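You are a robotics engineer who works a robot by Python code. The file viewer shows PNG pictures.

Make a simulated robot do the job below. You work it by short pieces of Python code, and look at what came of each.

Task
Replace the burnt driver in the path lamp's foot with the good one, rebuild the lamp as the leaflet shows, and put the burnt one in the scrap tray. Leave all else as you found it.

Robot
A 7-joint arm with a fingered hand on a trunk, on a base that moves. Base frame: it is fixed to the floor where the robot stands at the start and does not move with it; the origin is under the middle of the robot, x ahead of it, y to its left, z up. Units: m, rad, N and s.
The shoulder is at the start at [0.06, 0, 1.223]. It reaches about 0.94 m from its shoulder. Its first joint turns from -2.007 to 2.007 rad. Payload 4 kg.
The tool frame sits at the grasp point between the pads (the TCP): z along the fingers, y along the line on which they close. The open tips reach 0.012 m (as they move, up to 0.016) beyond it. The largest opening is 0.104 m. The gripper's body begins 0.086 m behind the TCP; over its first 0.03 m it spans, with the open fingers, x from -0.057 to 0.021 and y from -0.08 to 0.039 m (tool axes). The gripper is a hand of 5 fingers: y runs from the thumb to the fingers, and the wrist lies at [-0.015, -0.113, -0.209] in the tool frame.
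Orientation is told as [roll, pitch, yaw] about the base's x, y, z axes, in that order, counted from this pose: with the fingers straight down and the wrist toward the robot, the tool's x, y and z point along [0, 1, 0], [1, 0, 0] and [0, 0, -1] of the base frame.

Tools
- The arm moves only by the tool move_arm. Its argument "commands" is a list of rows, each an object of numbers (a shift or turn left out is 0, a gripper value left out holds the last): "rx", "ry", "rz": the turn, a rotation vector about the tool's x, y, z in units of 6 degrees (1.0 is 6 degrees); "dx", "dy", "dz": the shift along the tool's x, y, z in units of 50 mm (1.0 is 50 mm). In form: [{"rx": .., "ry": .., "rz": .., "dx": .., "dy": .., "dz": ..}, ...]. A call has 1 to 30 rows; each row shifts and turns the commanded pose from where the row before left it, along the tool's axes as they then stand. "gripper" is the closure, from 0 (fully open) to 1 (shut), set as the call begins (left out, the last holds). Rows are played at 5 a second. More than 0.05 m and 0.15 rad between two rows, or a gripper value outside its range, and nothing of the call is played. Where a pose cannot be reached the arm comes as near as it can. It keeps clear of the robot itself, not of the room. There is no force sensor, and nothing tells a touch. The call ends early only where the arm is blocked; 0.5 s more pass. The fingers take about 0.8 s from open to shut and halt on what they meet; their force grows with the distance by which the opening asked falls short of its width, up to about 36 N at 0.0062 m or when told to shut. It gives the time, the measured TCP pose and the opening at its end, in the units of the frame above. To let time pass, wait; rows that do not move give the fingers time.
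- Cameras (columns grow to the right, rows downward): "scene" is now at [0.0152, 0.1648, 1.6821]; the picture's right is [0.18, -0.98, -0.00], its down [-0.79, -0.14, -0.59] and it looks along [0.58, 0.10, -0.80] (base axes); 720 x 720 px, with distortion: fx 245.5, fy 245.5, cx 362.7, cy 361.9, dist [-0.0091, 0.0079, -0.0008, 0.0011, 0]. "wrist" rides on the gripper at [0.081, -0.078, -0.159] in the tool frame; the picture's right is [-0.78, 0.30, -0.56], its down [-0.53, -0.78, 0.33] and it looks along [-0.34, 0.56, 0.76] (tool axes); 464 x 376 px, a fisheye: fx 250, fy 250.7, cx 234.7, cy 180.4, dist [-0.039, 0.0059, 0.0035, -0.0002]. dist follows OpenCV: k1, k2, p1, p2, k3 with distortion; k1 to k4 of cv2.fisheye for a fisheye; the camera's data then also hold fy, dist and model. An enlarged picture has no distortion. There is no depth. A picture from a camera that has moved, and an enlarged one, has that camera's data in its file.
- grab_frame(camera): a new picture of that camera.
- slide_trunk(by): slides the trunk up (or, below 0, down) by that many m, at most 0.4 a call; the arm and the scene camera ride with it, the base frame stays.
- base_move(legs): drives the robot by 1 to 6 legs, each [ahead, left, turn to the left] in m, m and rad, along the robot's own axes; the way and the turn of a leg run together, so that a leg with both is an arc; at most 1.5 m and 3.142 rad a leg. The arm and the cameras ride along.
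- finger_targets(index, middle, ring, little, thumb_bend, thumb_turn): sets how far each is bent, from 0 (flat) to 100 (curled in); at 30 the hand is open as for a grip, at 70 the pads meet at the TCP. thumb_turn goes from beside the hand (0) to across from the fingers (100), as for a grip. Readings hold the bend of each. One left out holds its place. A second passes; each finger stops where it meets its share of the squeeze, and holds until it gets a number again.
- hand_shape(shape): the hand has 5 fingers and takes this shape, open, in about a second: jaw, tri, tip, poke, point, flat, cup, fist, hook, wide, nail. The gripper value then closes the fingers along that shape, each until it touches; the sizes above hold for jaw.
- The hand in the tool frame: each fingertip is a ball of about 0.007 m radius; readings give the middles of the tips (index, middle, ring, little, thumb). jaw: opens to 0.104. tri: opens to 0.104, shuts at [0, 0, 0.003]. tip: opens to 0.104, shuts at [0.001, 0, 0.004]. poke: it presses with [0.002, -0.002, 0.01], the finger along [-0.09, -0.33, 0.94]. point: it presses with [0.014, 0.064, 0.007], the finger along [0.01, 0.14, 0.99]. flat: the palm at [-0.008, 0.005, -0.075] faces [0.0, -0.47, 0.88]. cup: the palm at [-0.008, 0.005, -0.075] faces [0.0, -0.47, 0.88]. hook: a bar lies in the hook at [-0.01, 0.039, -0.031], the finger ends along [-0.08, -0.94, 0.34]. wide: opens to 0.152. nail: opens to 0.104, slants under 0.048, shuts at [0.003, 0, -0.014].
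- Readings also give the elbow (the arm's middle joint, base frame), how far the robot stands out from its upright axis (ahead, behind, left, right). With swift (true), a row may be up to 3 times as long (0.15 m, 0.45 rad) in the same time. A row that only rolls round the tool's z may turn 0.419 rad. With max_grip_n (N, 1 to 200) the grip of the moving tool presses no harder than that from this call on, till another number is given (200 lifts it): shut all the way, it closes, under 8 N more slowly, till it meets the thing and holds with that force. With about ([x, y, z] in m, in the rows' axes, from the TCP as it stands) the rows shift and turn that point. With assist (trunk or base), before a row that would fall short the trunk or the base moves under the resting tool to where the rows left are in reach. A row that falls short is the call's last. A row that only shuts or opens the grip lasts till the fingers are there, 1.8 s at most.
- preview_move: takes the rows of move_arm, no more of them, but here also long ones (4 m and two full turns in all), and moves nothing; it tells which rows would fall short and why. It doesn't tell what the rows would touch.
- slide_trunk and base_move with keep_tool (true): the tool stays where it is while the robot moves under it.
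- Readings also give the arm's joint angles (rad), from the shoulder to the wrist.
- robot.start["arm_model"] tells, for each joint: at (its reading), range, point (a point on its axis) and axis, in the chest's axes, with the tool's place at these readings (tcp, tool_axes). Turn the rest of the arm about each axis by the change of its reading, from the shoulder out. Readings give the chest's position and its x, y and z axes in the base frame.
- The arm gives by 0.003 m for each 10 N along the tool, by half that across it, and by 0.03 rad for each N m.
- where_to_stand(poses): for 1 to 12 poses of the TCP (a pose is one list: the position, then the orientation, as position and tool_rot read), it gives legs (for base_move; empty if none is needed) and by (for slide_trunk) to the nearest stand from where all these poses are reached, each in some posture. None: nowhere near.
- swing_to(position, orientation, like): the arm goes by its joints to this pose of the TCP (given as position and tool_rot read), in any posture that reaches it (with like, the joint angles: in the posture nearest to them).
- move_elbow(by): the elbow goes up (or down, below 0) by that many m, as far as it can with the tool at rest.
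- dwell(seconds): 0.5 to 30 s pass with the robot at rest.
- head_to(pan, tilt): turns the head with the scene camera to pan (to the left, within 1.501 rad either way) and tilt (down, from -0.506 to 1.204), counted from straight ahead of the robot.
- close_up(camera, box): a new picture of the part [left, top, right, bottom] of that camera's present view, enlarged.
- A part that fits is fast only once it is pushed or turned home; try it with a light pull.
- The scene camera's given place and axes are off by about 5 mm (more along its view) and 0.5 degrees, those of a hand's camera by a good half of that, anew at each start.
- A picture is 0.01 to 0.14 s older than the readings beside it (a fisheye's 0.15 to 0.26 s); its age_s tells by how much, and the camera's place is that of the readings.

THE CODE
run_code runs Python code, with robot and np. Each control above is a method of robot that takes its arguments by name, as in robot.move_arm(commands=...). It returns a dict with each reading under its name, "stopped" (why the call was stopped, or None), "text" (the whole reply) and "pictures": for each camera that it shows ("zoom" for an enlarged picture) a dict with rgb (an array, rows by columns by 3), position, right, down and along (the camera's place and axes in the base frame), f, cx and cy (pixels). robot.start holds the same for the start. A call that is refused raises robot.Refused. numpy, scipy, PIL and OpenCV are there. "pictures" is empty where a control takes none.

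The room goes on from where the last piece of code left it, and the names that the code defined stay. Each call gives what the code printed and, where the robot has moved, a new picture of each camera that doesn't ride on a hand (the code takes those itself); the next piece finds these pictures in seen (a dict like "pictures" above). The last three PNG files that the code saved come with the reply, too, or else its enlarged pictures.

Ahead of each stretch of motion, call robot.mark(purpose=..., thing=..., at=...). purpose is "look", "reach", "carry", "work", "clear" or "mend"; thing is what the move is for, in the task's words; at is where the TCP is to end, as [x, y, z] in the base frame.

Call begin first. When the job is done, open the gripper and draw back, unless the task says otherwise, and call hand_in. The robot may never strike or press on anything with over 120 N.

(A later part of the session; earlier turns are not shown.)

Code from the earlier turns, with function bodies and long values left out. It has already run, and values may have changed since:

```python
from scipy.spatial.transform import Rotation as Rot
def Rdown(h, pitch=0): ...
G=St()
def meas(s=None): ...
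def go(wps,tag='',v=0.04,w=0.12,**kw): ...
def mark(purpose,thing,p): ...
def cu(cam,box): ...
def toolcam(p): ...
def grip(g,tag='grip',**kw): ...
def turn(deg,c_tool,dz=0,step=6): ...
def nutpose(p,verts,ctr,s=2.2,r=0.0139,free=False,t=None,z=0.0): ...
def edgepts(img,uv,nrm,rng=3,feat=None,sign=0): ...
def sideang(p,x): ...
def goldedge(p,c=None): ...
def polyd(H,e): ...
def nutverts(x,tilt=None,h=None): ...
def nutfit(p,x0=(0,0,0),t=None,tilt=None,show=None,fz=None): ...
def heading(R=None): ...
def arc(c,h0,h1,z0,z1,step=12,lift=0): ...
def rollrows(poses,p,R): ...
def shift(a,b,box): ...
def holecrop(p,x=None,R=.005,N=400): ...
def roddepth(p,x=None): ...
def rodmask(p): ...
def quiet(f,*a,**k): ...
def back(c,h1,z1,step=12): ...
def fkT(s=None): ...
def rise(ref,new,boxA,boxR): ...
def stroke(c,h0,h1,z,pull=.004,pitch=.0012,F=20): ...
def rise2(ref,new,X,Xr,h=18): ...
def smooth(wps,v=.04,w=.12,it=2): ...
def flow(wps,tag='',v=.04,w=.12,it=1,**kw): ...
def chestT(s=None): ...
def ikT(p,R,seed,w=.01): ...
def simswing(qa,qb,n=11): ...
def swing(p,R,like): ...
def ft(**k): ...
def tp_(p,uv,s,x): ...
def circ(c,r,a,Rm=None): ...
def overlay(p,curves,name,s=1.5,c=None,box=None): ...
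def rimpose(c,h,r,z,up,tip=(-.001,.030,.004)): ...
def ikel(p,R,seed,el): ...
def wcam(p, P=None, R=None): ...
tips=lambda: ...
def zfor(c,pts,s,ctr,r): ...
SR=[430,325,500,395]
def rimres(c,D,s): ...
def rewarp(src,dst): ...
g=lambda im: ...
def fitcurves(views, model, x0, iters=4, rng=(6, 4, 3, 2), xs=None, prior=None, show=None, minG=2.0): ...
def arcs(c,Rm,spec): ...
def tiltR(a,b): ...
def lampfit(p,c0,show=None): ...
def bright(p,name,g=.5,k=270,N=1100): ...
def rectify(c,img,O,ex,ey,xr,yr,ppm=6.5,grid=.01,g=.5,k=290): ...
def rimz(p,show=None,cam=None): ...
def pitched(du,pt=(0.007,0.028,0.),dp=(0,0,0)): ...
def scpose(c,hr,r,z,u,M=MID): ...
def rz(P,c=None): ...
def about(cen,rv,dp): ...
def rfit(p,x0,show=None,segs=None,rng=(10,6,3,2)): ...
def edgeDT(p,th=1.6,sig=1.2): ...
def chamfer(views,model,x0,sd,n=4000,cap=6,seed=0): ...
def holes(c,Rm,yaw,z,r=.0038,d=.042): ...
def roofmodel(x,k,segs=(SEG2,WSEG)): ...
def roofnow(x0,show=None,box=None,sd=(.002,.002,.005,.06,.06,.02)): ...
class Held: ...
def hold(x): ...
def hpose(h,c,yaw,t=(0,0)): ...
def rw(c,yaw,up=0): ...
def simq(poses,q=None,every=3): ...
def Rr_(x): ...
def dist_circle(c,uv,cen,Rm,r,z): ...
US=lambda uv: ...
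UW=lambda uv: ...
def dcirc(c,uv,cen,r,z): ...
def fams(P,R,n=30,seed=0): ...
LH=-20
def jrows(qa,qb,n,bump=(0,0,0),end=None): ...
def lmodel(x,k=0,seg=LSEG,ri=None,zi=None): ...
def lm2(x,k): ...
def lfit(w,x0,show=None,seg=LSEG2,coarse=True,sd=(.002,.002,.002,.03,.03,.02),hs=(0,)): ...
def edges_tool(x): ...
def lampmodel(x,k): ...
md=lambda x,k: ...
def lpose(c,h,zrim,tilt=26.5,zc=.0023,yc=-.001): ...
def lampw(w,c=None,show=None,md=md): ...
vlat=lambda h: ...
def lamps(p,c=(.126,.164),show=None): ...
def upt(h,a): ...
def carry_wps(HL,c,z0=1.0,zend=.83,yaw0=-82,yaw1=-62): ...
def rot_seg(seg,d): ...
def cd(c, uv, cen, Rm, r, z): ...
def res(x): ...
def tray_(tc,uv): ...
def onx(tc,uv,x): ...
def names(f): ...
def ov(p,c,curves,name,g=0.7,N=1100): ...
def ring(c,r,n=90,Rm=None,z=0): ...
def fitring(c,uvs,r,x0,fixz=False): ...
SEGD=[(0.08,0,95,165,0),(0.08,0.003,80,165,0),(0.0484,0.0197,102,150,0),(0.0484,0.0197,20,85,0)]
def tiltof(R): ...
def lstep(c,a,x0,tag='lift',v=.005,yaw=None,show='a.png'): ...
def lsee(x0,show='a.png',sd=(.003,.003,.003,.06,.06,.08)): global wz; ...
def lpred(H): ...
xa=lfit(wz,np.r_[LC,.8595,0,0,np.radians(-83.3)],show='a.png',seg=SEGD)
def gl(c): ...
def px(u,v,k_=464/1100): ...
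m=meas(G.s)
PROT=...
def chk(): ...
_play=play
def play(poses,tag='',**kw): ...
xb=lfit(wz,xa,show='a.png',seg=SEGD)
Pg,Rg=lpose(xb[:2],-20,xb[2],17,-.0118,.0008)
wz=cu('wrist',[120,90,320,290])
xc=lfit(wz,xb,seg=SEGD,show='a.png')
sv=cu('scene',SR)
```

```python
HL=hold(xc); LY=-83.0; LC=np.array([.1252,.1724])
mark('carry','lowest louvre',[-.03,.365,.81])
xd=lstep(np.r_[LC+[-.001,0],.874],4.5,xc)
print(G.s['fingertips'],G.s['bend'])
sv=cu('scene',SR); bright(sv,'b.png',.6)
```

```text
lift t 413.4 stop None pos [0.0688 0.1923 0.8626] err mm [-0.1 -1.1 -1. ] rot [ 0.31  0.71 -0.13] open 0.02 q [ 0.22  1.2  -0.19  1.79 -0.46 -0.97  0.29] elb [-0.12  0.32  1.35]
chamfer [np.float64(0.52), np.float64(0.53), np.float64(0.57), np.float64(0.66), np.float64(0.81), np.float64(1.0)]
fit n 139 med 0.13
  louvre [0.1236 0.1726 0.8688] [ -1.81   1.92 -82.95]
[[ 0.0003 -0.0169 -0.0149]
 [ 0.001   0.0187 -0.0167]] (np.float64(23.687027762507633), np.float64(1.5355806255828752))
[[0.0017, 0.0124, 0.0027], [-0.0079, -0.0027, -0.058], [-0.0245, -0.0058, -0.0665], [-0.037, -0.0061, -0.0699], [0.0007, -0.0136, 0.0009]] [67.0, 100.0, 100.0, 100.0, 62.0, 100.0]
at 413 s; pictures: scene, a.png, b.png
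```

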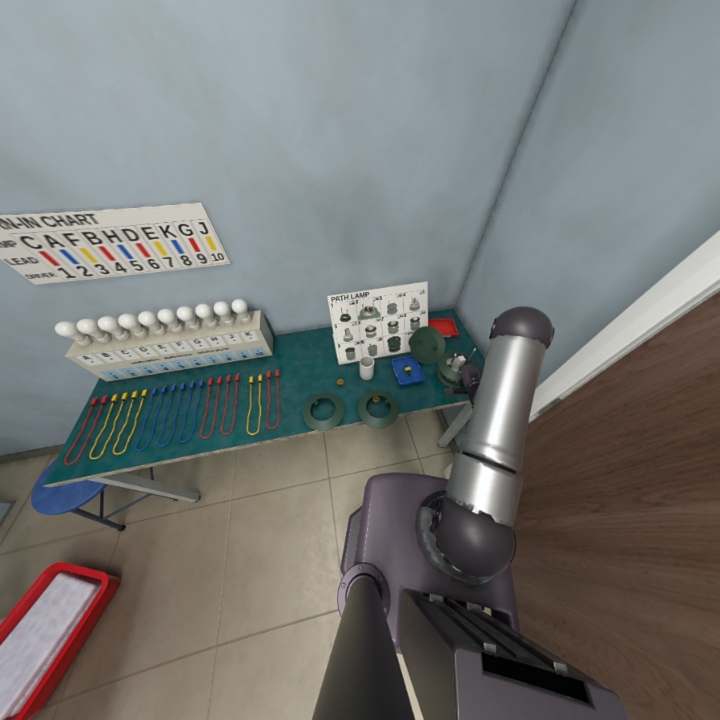

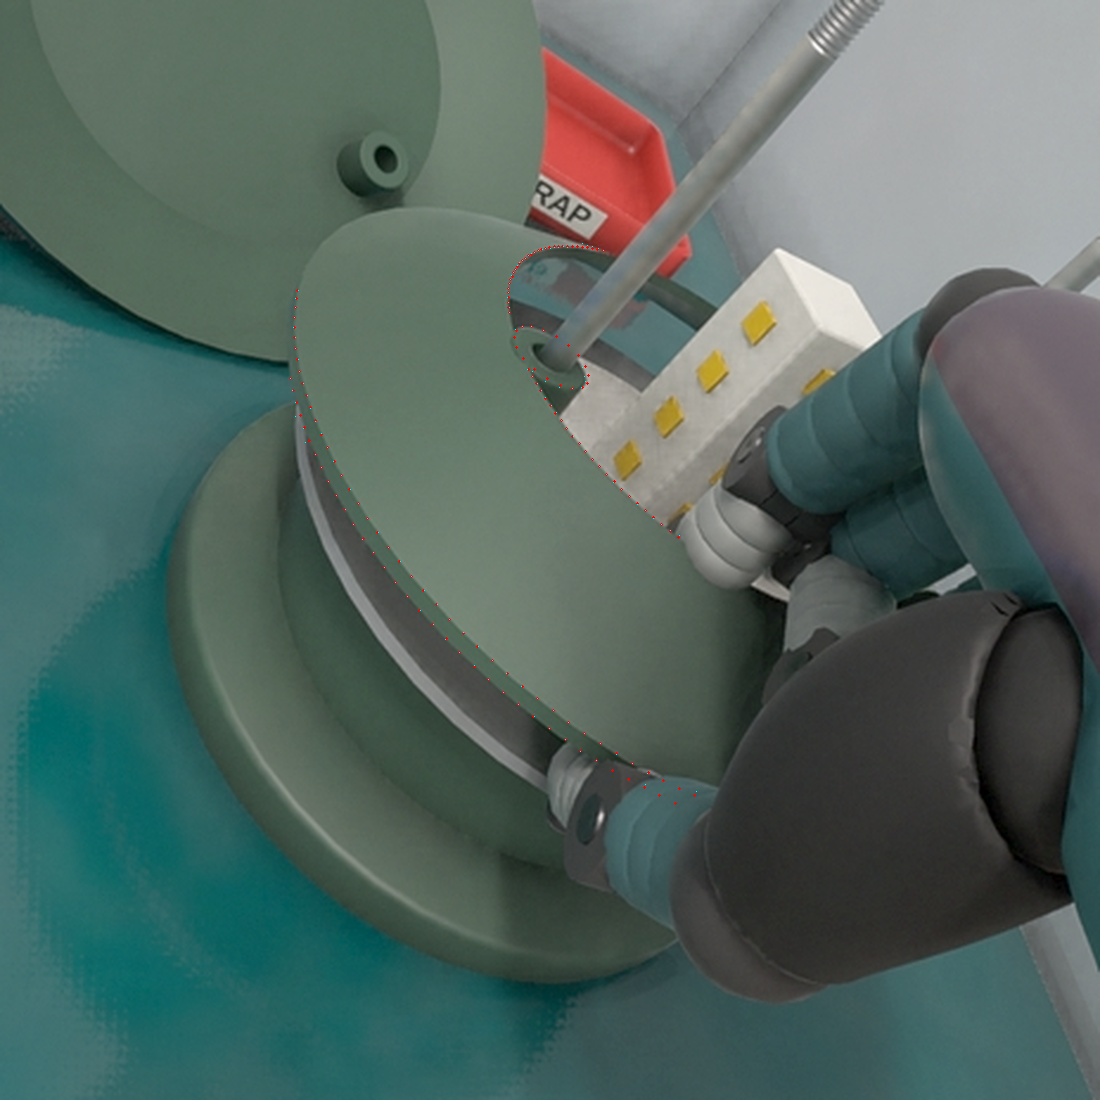

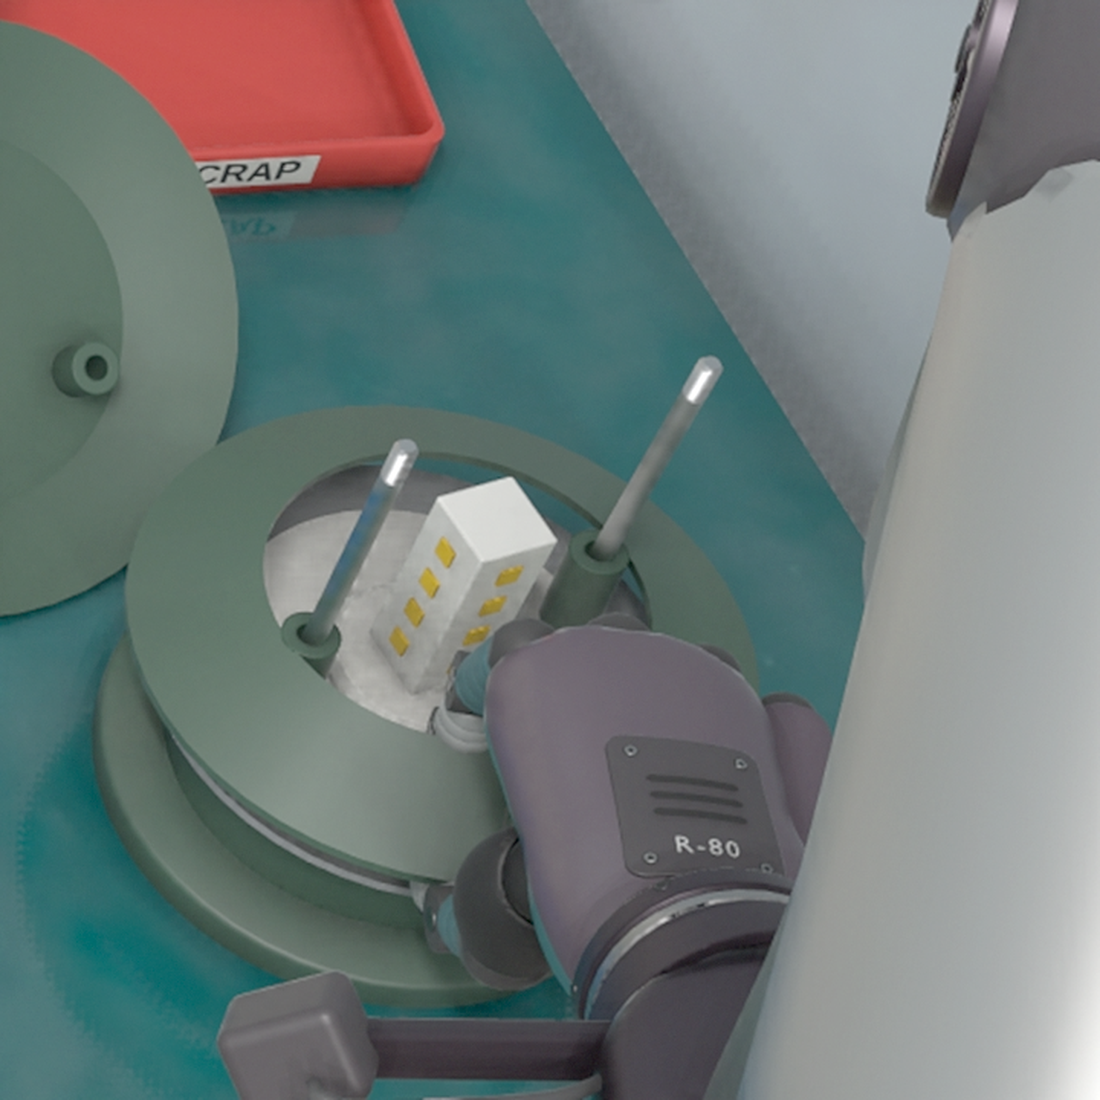

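```python
def pitchonly(x,h=None):
    v=np.array(upt(LH if h is None else h,1.)); y=x.copy(); y[3:5]=v*(v@x[3:5]); return y
HL=hold(pitchonly(xd))
xe=lstep(np.r_[LC,.881],3,xd)
print(G.s['fingertips'],G.s['bend'])
sv=cu('scene',SR); bright(sv,'b.png',.6)
```

```text
lift t 414.6 stop None pos [0.072  0.1912 0.8695] err mm [ 0.9 -1.9 -2. ] rot [ 0.15  0.28 -0.28] open 0.018 q [ 0.24  1.22 -0.18  1.8  -0.44 -1.08  0.26] elb [-0.12  0.31  1.35]
chamfer [np.float64(0.55), np.float64(0.58), np.float64(0.78), np.float64(0.83), np.float64(0.84), np.float64(0.88)]
fit n 131 med 0.13
  louvre [0.123  0.1733 0.8763] [  0.35   2.36 -76.71]
[[ 0.0005 -0.0178 -0.0185]
 [ 0.0006  0.0179 -0.017 ]] (np.float64(27.876246916463057), np.float64(1.5332197843429183))
[[0.0011, 0.0131, 0.0039], [-0.0073, -0.0031, -0.0587], [-0.0255, -0.004, -0.0649], [-0.0373, -0.0046, -0.0698], [0.0025, -0.0126, 0.0004]] [66.0, 100.0, 100.0, 100.0, 62.0, 100.0]
at 415 s; pictures: scene, a.png, b.png
```

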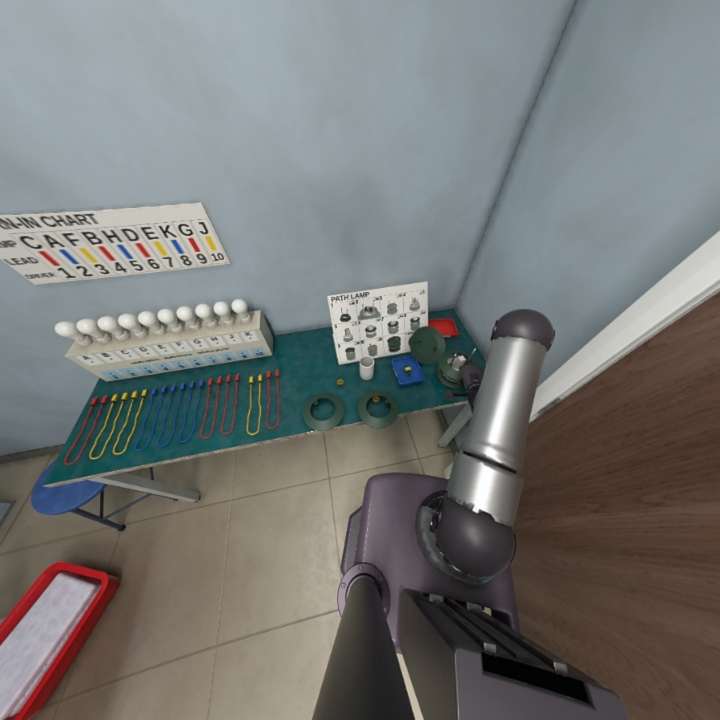

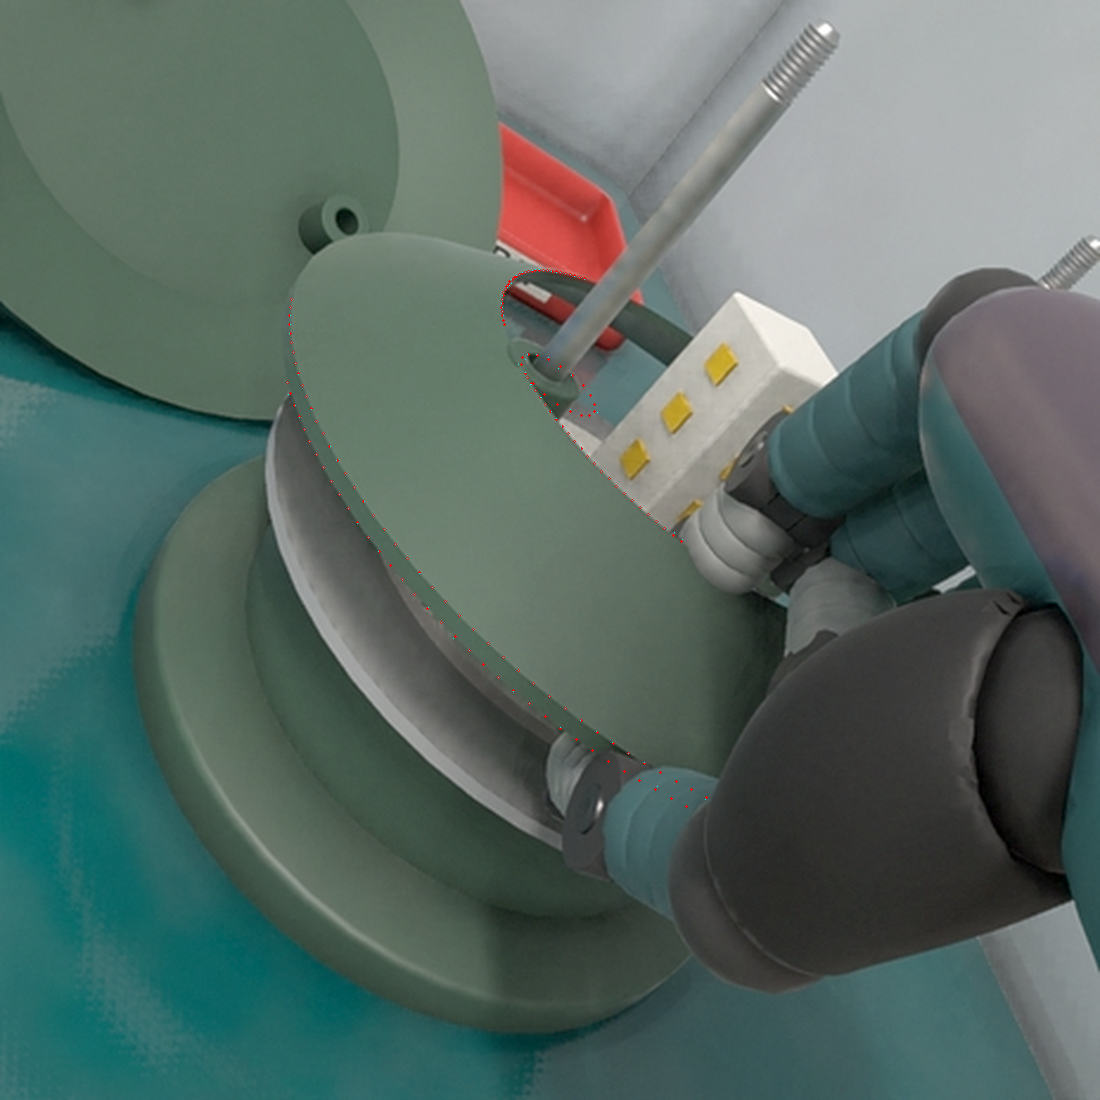

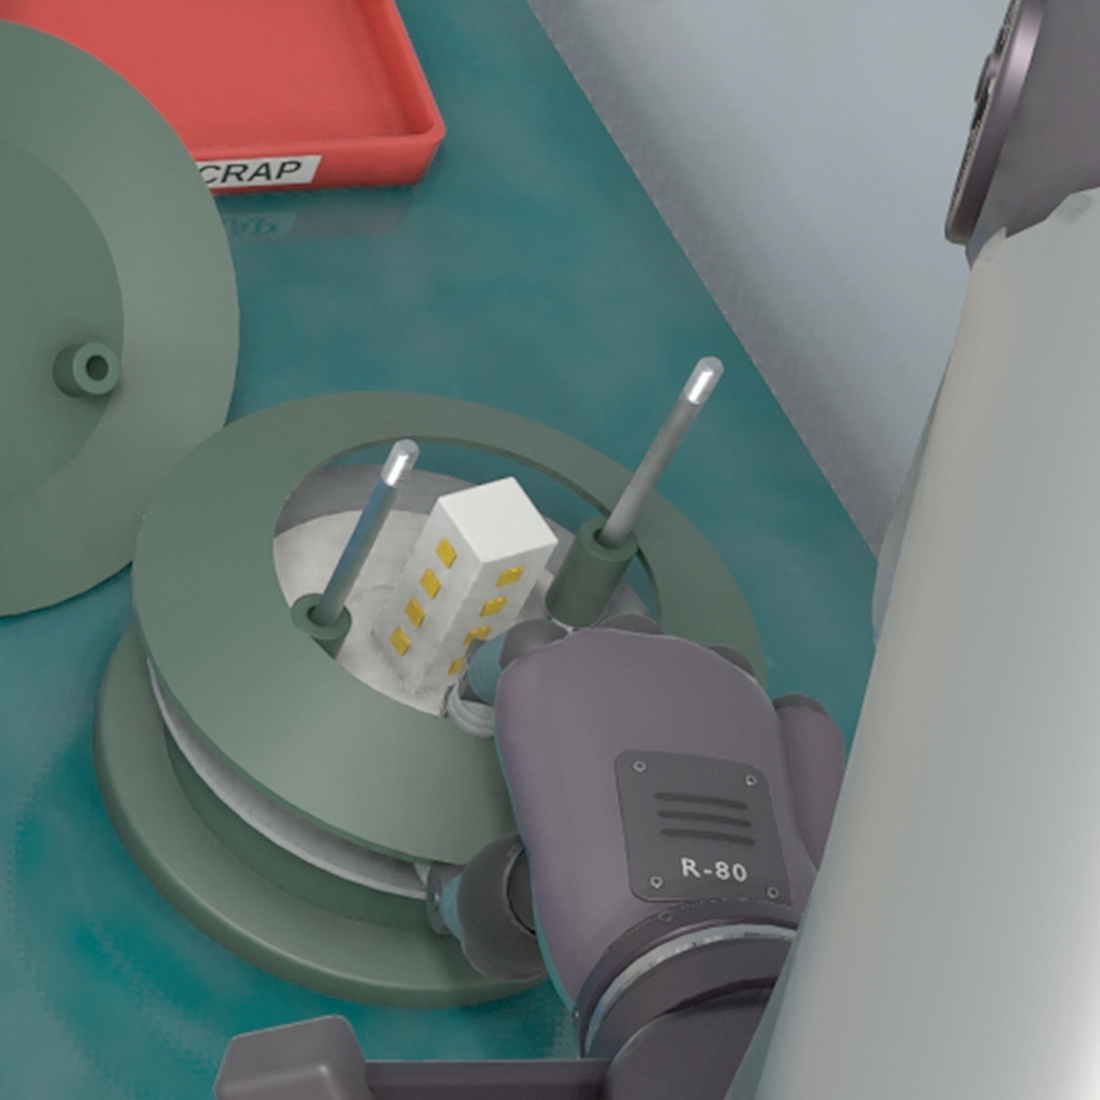

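```python
xe[5]=np.radians(-83); HL=hold(pitchonly(xe))
xf=lstep(np.r_[LC,.888],2,xe)
print(G.s['fingertips'],G.s['bend'])
pit=lambda x,h=LH: np.degrees(np.array(upt(h,1.))@x[3:5])
print('pitch',pit(xf))
if abs(pit(xf))<2.1 and abs(xf[2]-.888)<.003:
    xf[5]=np.radians(-83); HL=hold(pitchonly(xf))
    xf=lstep(np.r_[LC,.915],.7,xe,v=.01); print('pitch',pit(xf))
sv=cu('scene',SR); bright(sv,'b.png',.6)
```

```text
lift t 415.9 stop None pos [0.0724 0.1898 0.8785] err mm [-1.4 -2.1 -0.6] rot [ 0.39  0.54 -0.22] open 0.0175 q [ 0.25  1.23 -0.17  1.82 -0.42 -1.17  0.24] elb [-0.12  0.31  1.34]
chamfer [np.float64(0.44), np.float64(0.44), np.float64(0.47), np.float64(0.47), np.float64(0.53), np.float64(0.78)]
fit n 139 med 0.18
  louvre [0.1253 0.1723 0.8866] [ -1.84  -0.26 -82.48]
[[ 0.0004 -0.0177 -0.0186]
 [ 0.0009  0.018  -0.0164]] (np.float64(32.21502765965161), np.float64(1.5231211067455868))
[[0.0011, 0.0131, 0.0039], [-0.0073, -0.0031, -0.0587], [-0.0255, -0.004, -0.0649], [-0.0373, -0.0046, -0.0698], [0.0008, -0.0133, 0.002]] [66.0, 100.0, 100.0, 100.0, 63.0, 100.0]
pitch 0.8706686654968657
lift t 417.1 stop None pos [0.0745 0.1904 0.9074] err mm [ 0.8 -1.6 -0.2] rot [ 0.34  0.26 -0.3 ] open 0.0178 q [ 0.25  1.15 -0.18  1.86 -0.44 -1.14  0.25] elb [-0.13  0.32  1.37]
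chamfer [np.float64(0.53), np.float64(0.54), np.float64(0.55), np.float64(0.55), np.float64(0.65), np.float64(0.66)]
fit n 138 med 0.13
  louvre [0.1244 0.1725 0.9164] [ -2.05  -1.13 -82.9 ]
[[ 0.0003 -0.0183 -0.0189]
 [ 0.0007  0.0174 -0.0174]] (np.float64(32.044374329195165), np.float64(1.523683850470141))
pitch 1.7682833491211625
at 417 s; pictures: scene, a.png, b.png
```

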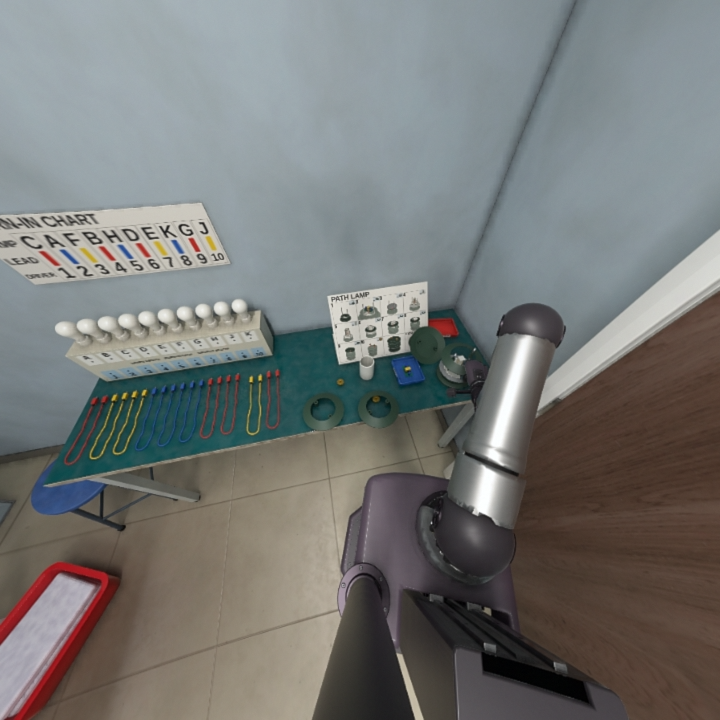

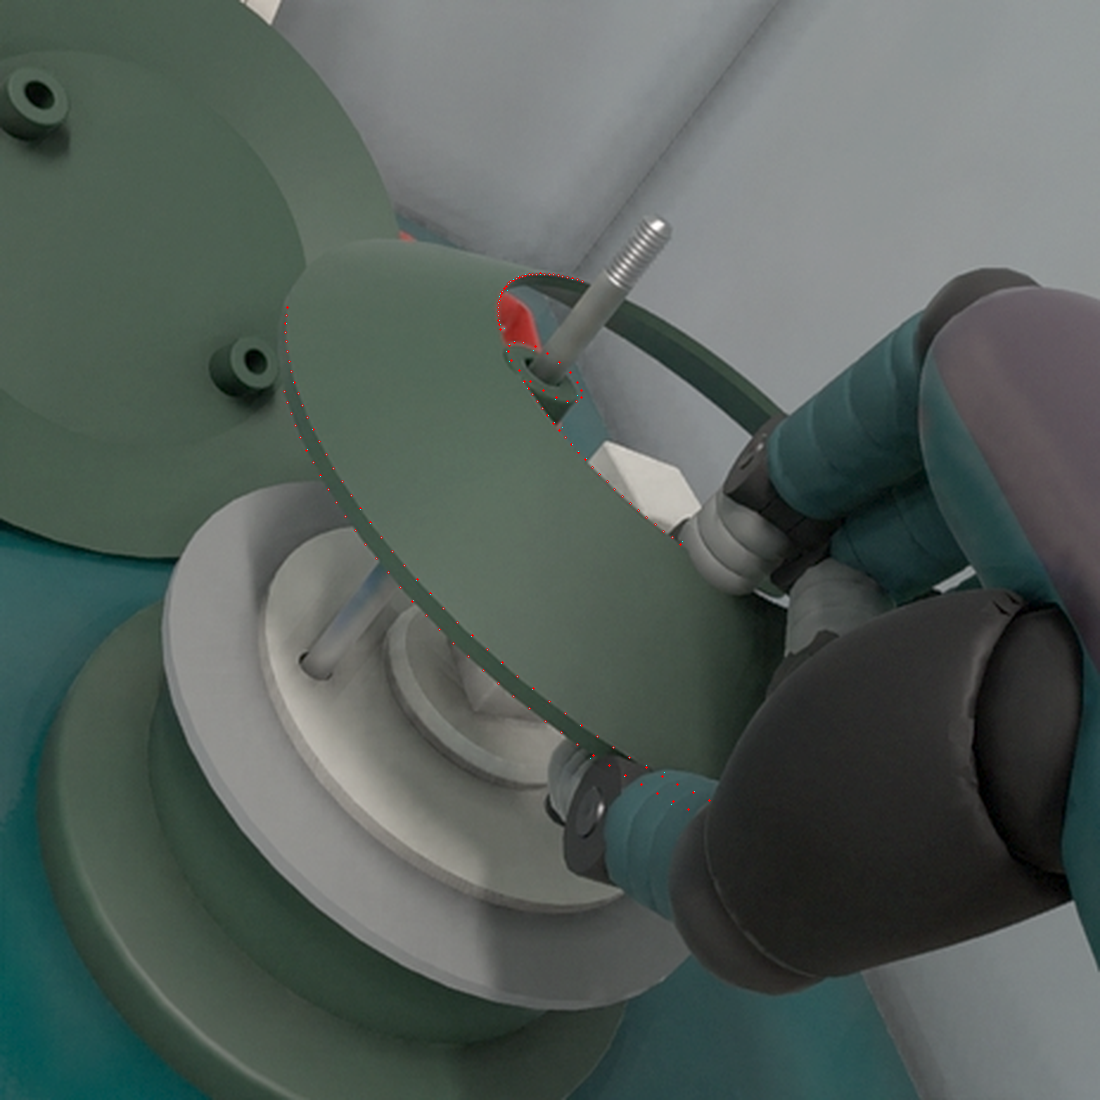

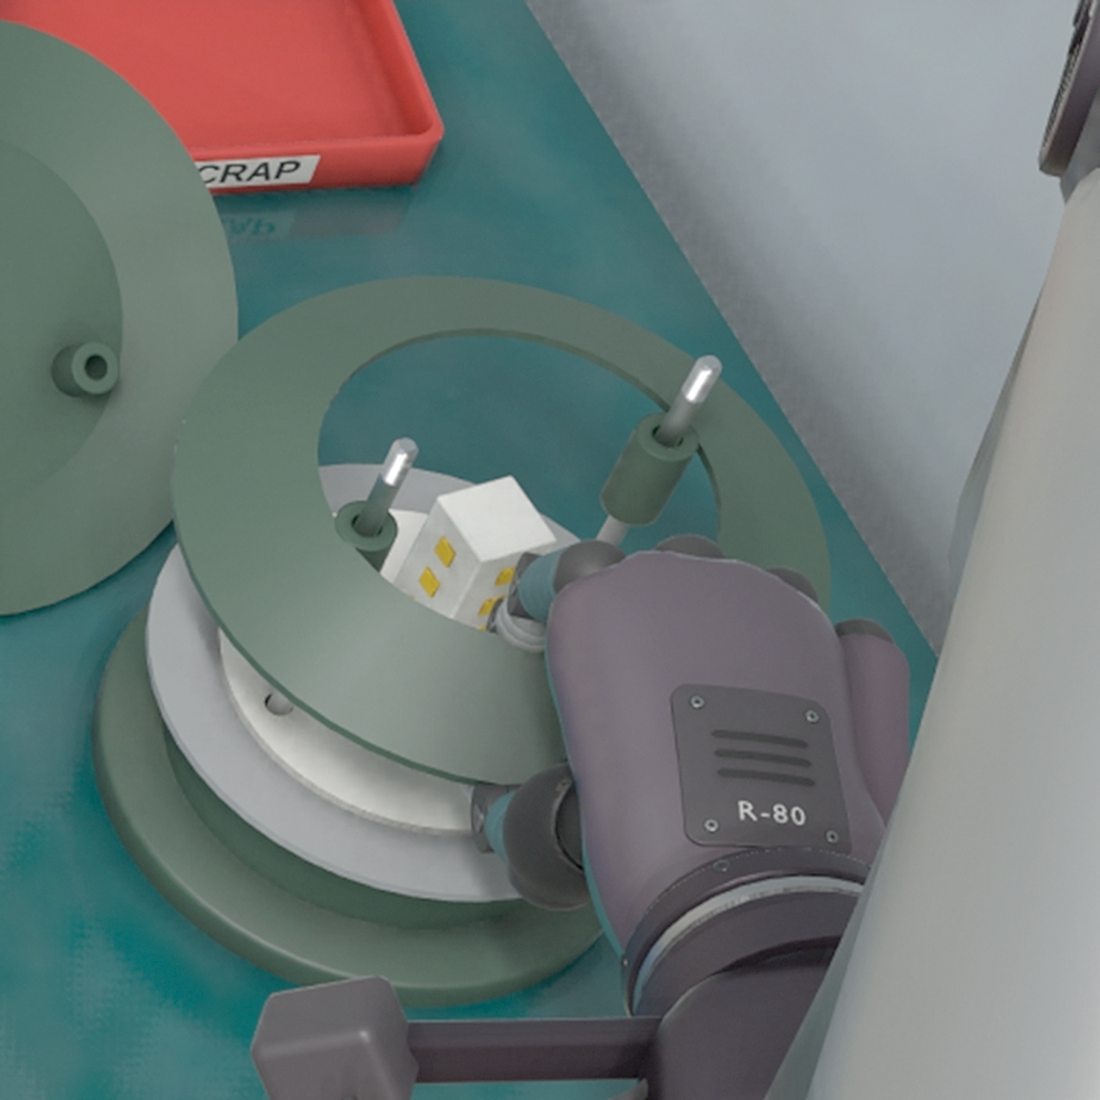

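```python
xf[5]=np.radians(-83); HL=hold(pitchonly(xf))
xf=lstep(np.r_[LC,.952],.3,xe,v=.012); print('pitch',pit(xf))
if abs(pit(xf))<2.6 and abs(xf[2]-.952)<.003:
    xf[5]=np.radians(-83); HL=hold(pitchonly(xf))
    P1,R1=hpose(HL,np.r_[LC,.998],LY,(0,0))
    s=go([(P1,R1)],'lift',v=.015)
    xg=lsee(lpred(HL))
sv=cu('scene',[430,305,520,395]); bright(sv,'b.png',.6)
```

```text
lift t 418.5 stop None pos [0.0735 0.1912 0.941 ] err mm [-0.7 -0.8 -3.6] rot [ 0.39  0.32 -0.08] open 0.0188 q [ 0.24  1.03 -0.19  1.92 -0.48 -1.06  0.29] elb [-0.14  0.33  1.41]
chamfer [np.float64(0.63), np.float64(0.63), np.float64(0.63), np.float64(0.64), np.float64(0.65), np.float64(1.14)]
fit n 135 med 0.14
  louvre [0.125  0.1722 0.9509] [ -3.82   1.73 -82.75]
[[ 0.     -0.0186 -0.0187]
 [ 0.0012  0.0171 -0.0167]] (np.float64(30.576220612005788), np.float64(1.5279661228917485))
pitch -0.32421201723480797
lift t 420.2 stop None pos [0.0749 0.1902 0.9904] err mm [ 0.5 -2.1 -1.1] rot [ 0.08  0.23 -0.05] open 0.007 q [ 0.22  0.89 -0.21  1.97 -0.53 -0.99  0.34] elb [-0.16  0.35  1.44]
chamfer [np.float64(1.65), np.float64(1.67), np.float64(1.72), np.float64(1.78), np.float64(1.83), np.float64(1.84)]
fit n 64 med 0.53
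  louvre [0.1351 0.1617 0.9814] [ -4.95   5.38 -73.08]
[[-0.0067, -0.0134, -0.0018], [-0.0051, 0.0221, 0.0023]] [30.9  1.5] [71.0, 97.0, 98.0, 99.0, 67.0, 100.0]
at 420 s; pictures: scene, a.png, b.png
```

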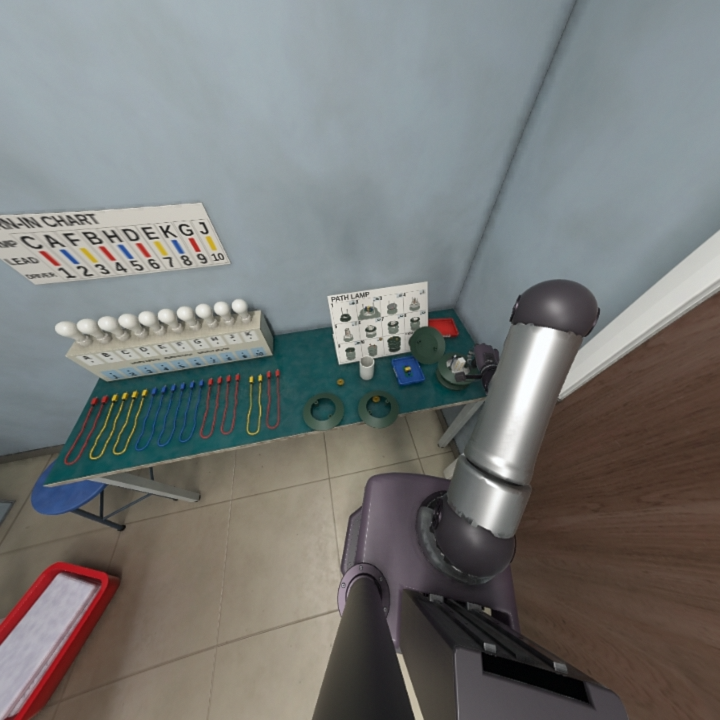

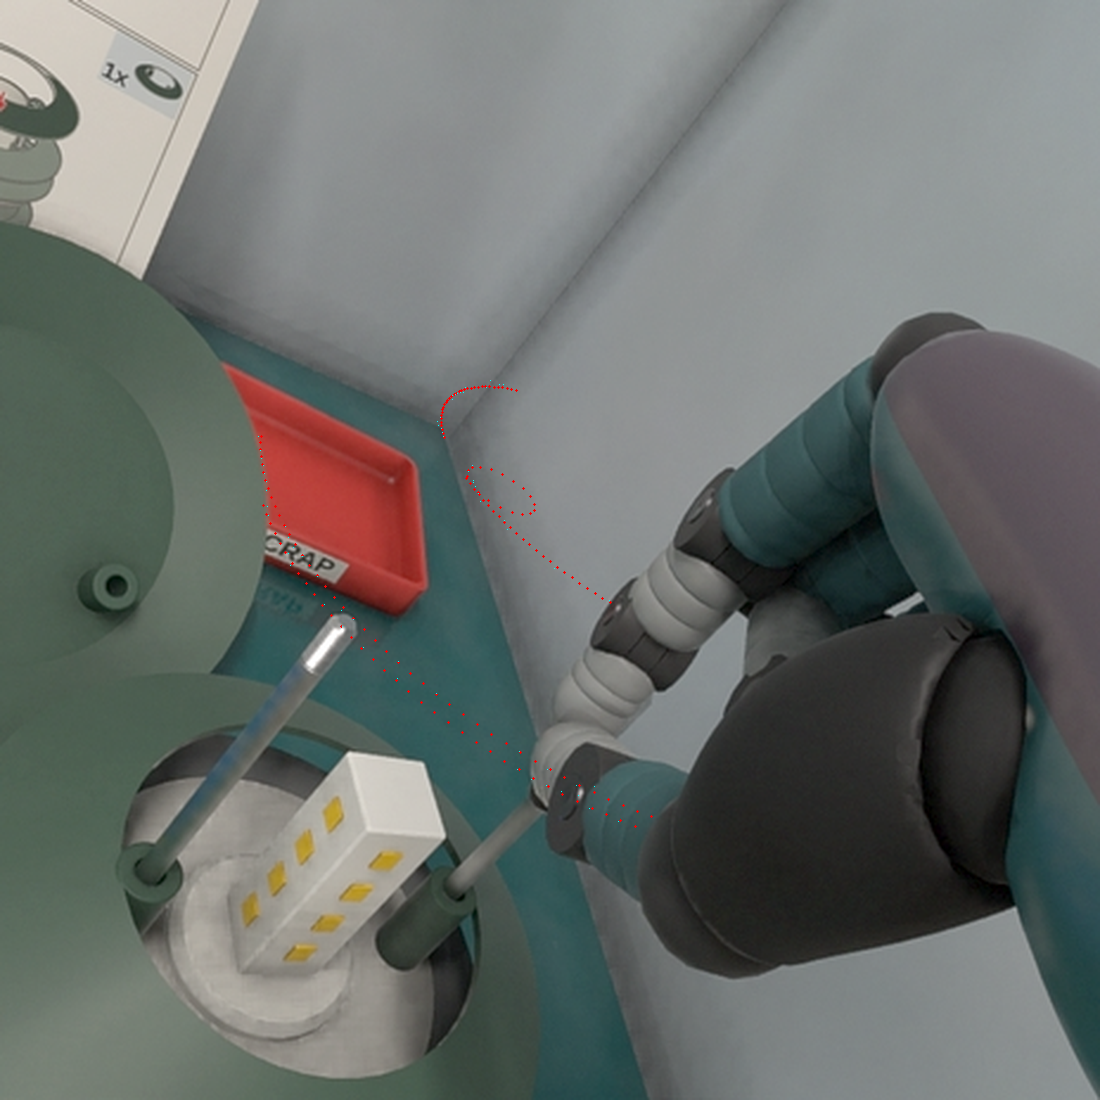

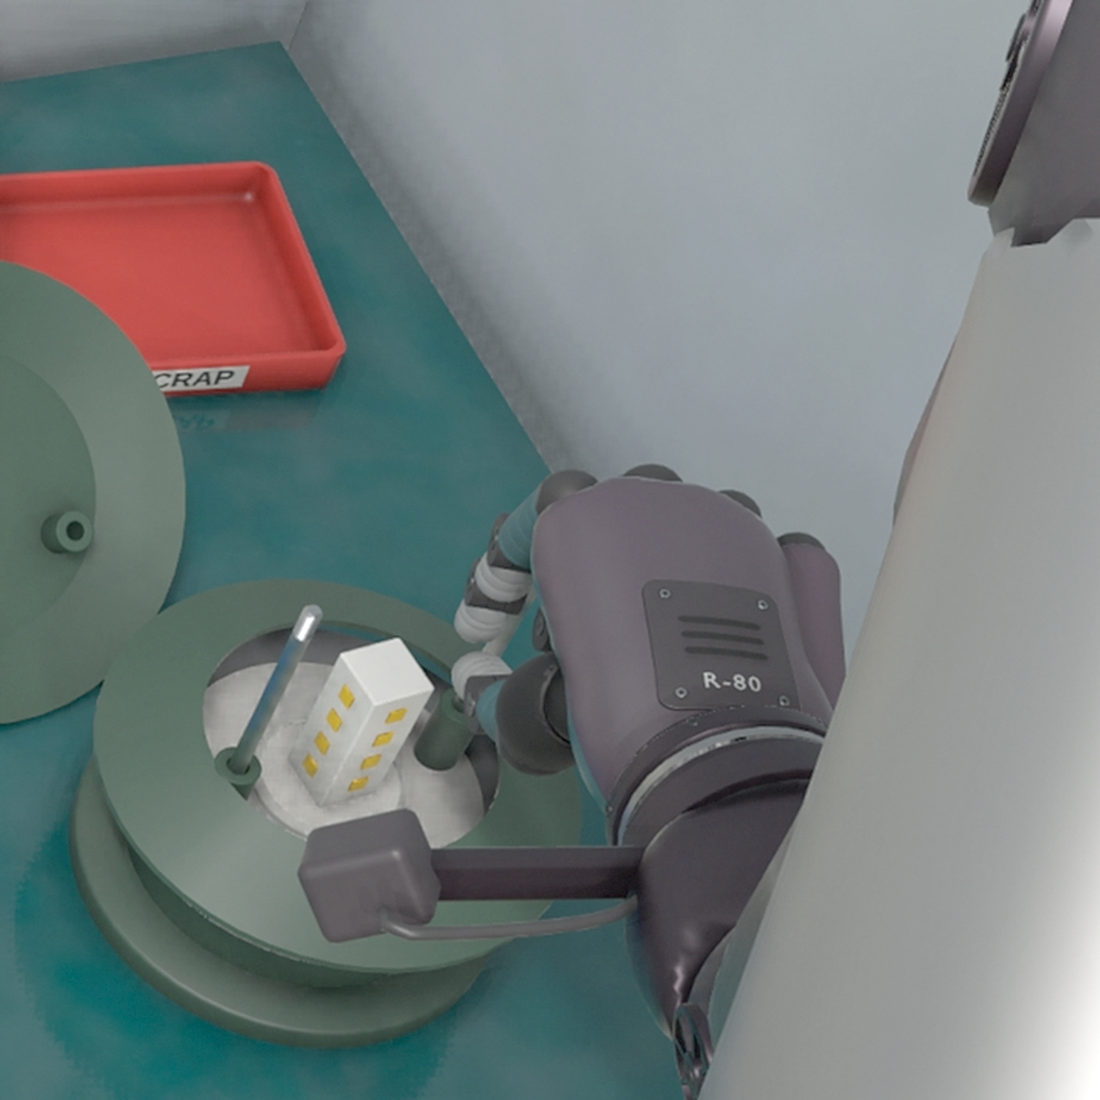

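```python
wz=cu('wrist',[70,150,290,370])
SEGF=[(0.08,0.003,-20,170,0),(0.0484,0.0197,102,260,0),(0.0484,0.0197,-70,85,0)]
xa=lfit(wz,np.r_[.120,.173,.8595,0,0,np.radians(-83)],seg=SEGF,show='a.png',sd=(.004,.004,.003,.02,.02,.06))
sv=cu('scene',SR); bright(sv,'b.png',.6)
print(G.s['fingertips'])
```

```text
chamfer [np.float64(0.87), np.float64(0.87), np.float64(0.87), np.float64(0.88), np.float64(0.89), np.float64(0.89)]
fit n 230 med 0.2
  louvre [0.1198 0.1772 0.8608] [  0.01  -0.6  -84.33]
[[0.0015, 0.0056, 0.0029], [-0.0089, -0.0036, -0.0527], [-0.0247, -0.0067, -0.0607], [-0.0355, -0.0082, -0.0657], [0.0013, -0.0092, 0.0021]]
at 420 s; pictures: a.png, b.png
```

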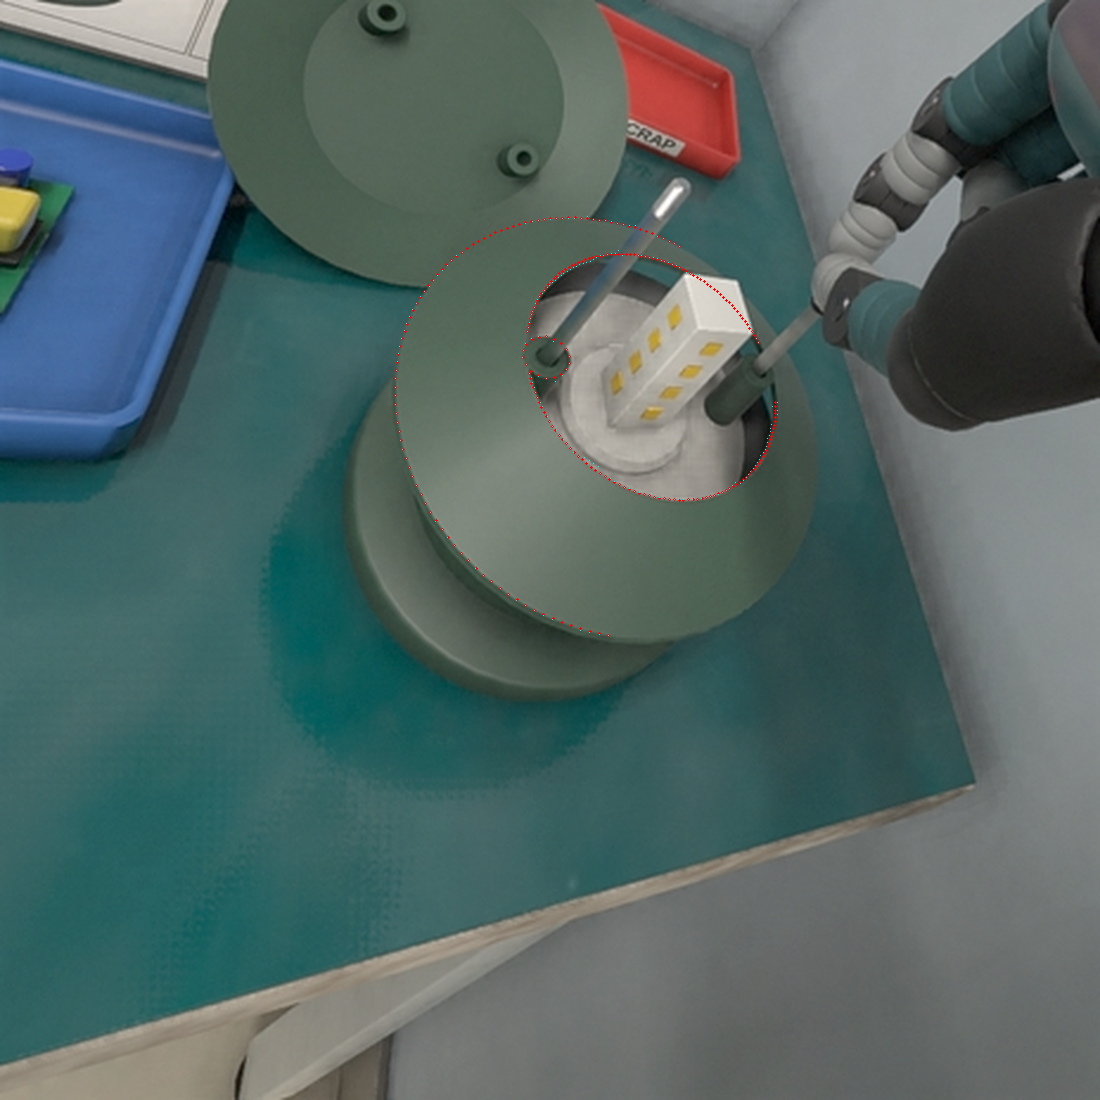

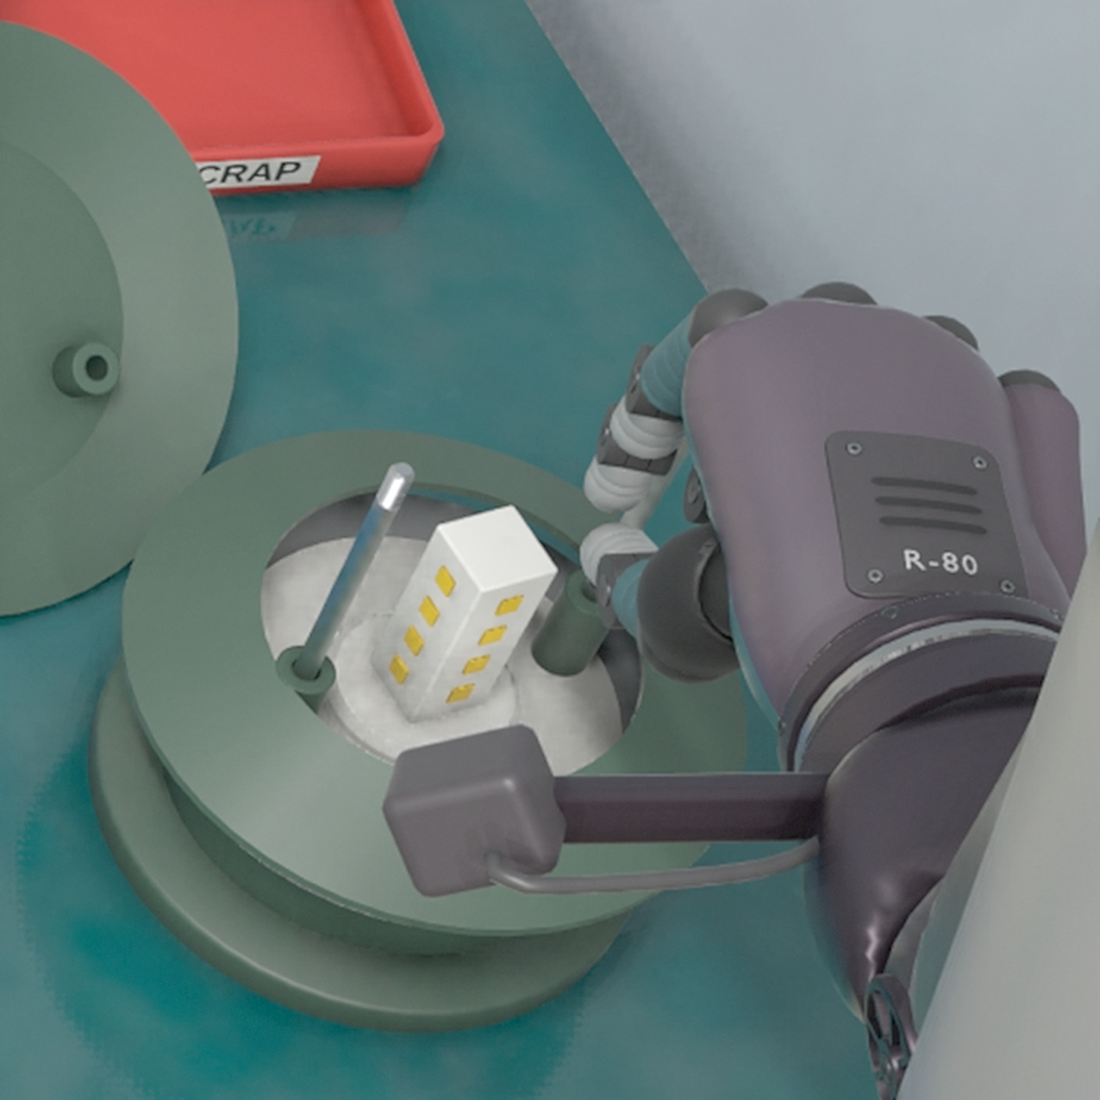

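```python
def lpose2(c,h,zrim,tilt,zc,yc,roll=0,xc_=0):
    P,R=lpose(c,h,zrim,tilt,zc,yc)
    mid=P+R@np.array([0,yc,zc])
    u=np.array([np.cos(np.radians(h)),np.sin(np.radians(h)),0]); ax=u*np.cos(np.radians(30))+np.array([0,0,.5])
    Q=Rot.from_rotvec(ax*np.radians(roll)).as_matrix()
    R2=Q@R
    return mid-R2@np.array([xc_,yc,zc]),R2
Pg,Rg=lpose2(xa[:2],-20,.8608,12,-.0138,.0008,roll=2); print(Pg,tiltof(Rg))
mark('mend','lowest louvre',Pg)
ps=smooth([(Pg+[-.002,0,.07],Rg),(Pg+[-.001,0,.022],Rg)],.03,.09)
s=play(ps,'down',gripper=.53)
wz=cu('wrist',[120,90,320,290])
xb=lfit(wz,xa,show='a.png',seg=SEGD)
print(edges_tool(xb),s['fingertips'])
```

```text
[0.0616 0.1989 0.857 ] (np.float64(12.00954947644036), np.float64(1.7319628412802042))
down t 422.2 stop None pos [0.0613 0.1995 0.8802] err mm [0.7 0.6 1.2] rot [ 0.18 -0.02 -0.03] open 0.0471 q [ 0.21  1.07 -0.19  1.8  -0.65 -0.7   0.45] elb [-0.13  0.34  1.39]
chamfer [np.float64(0.44), np.float64(0.44), np.float64(0.44), np.float64(0.45), np.float64(0.46), np.float64(0.46)]
fit n 144 med 0.12
  louvre [0.118  0.1738 0.8579] [ -0.4   -0.07 -84.2 ]
[[-0.0051 -0.0216  0.0171]
 [-0.005  -0.021   0.0142]
 [-0.0047  0.0127  0.0072]
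 [-0.0046  0.0134  0.0043]] [[-0.0003, 0.032, 0.0043], [-0.009, -0.0043, -0.0464], [-0.0244, -0.0071, -0.0558], [-0.0363, -0.0075, -0.0619], [0.0003, -0.0321, 0.0033]]
at 422 s; pictures: scene, a.png
```

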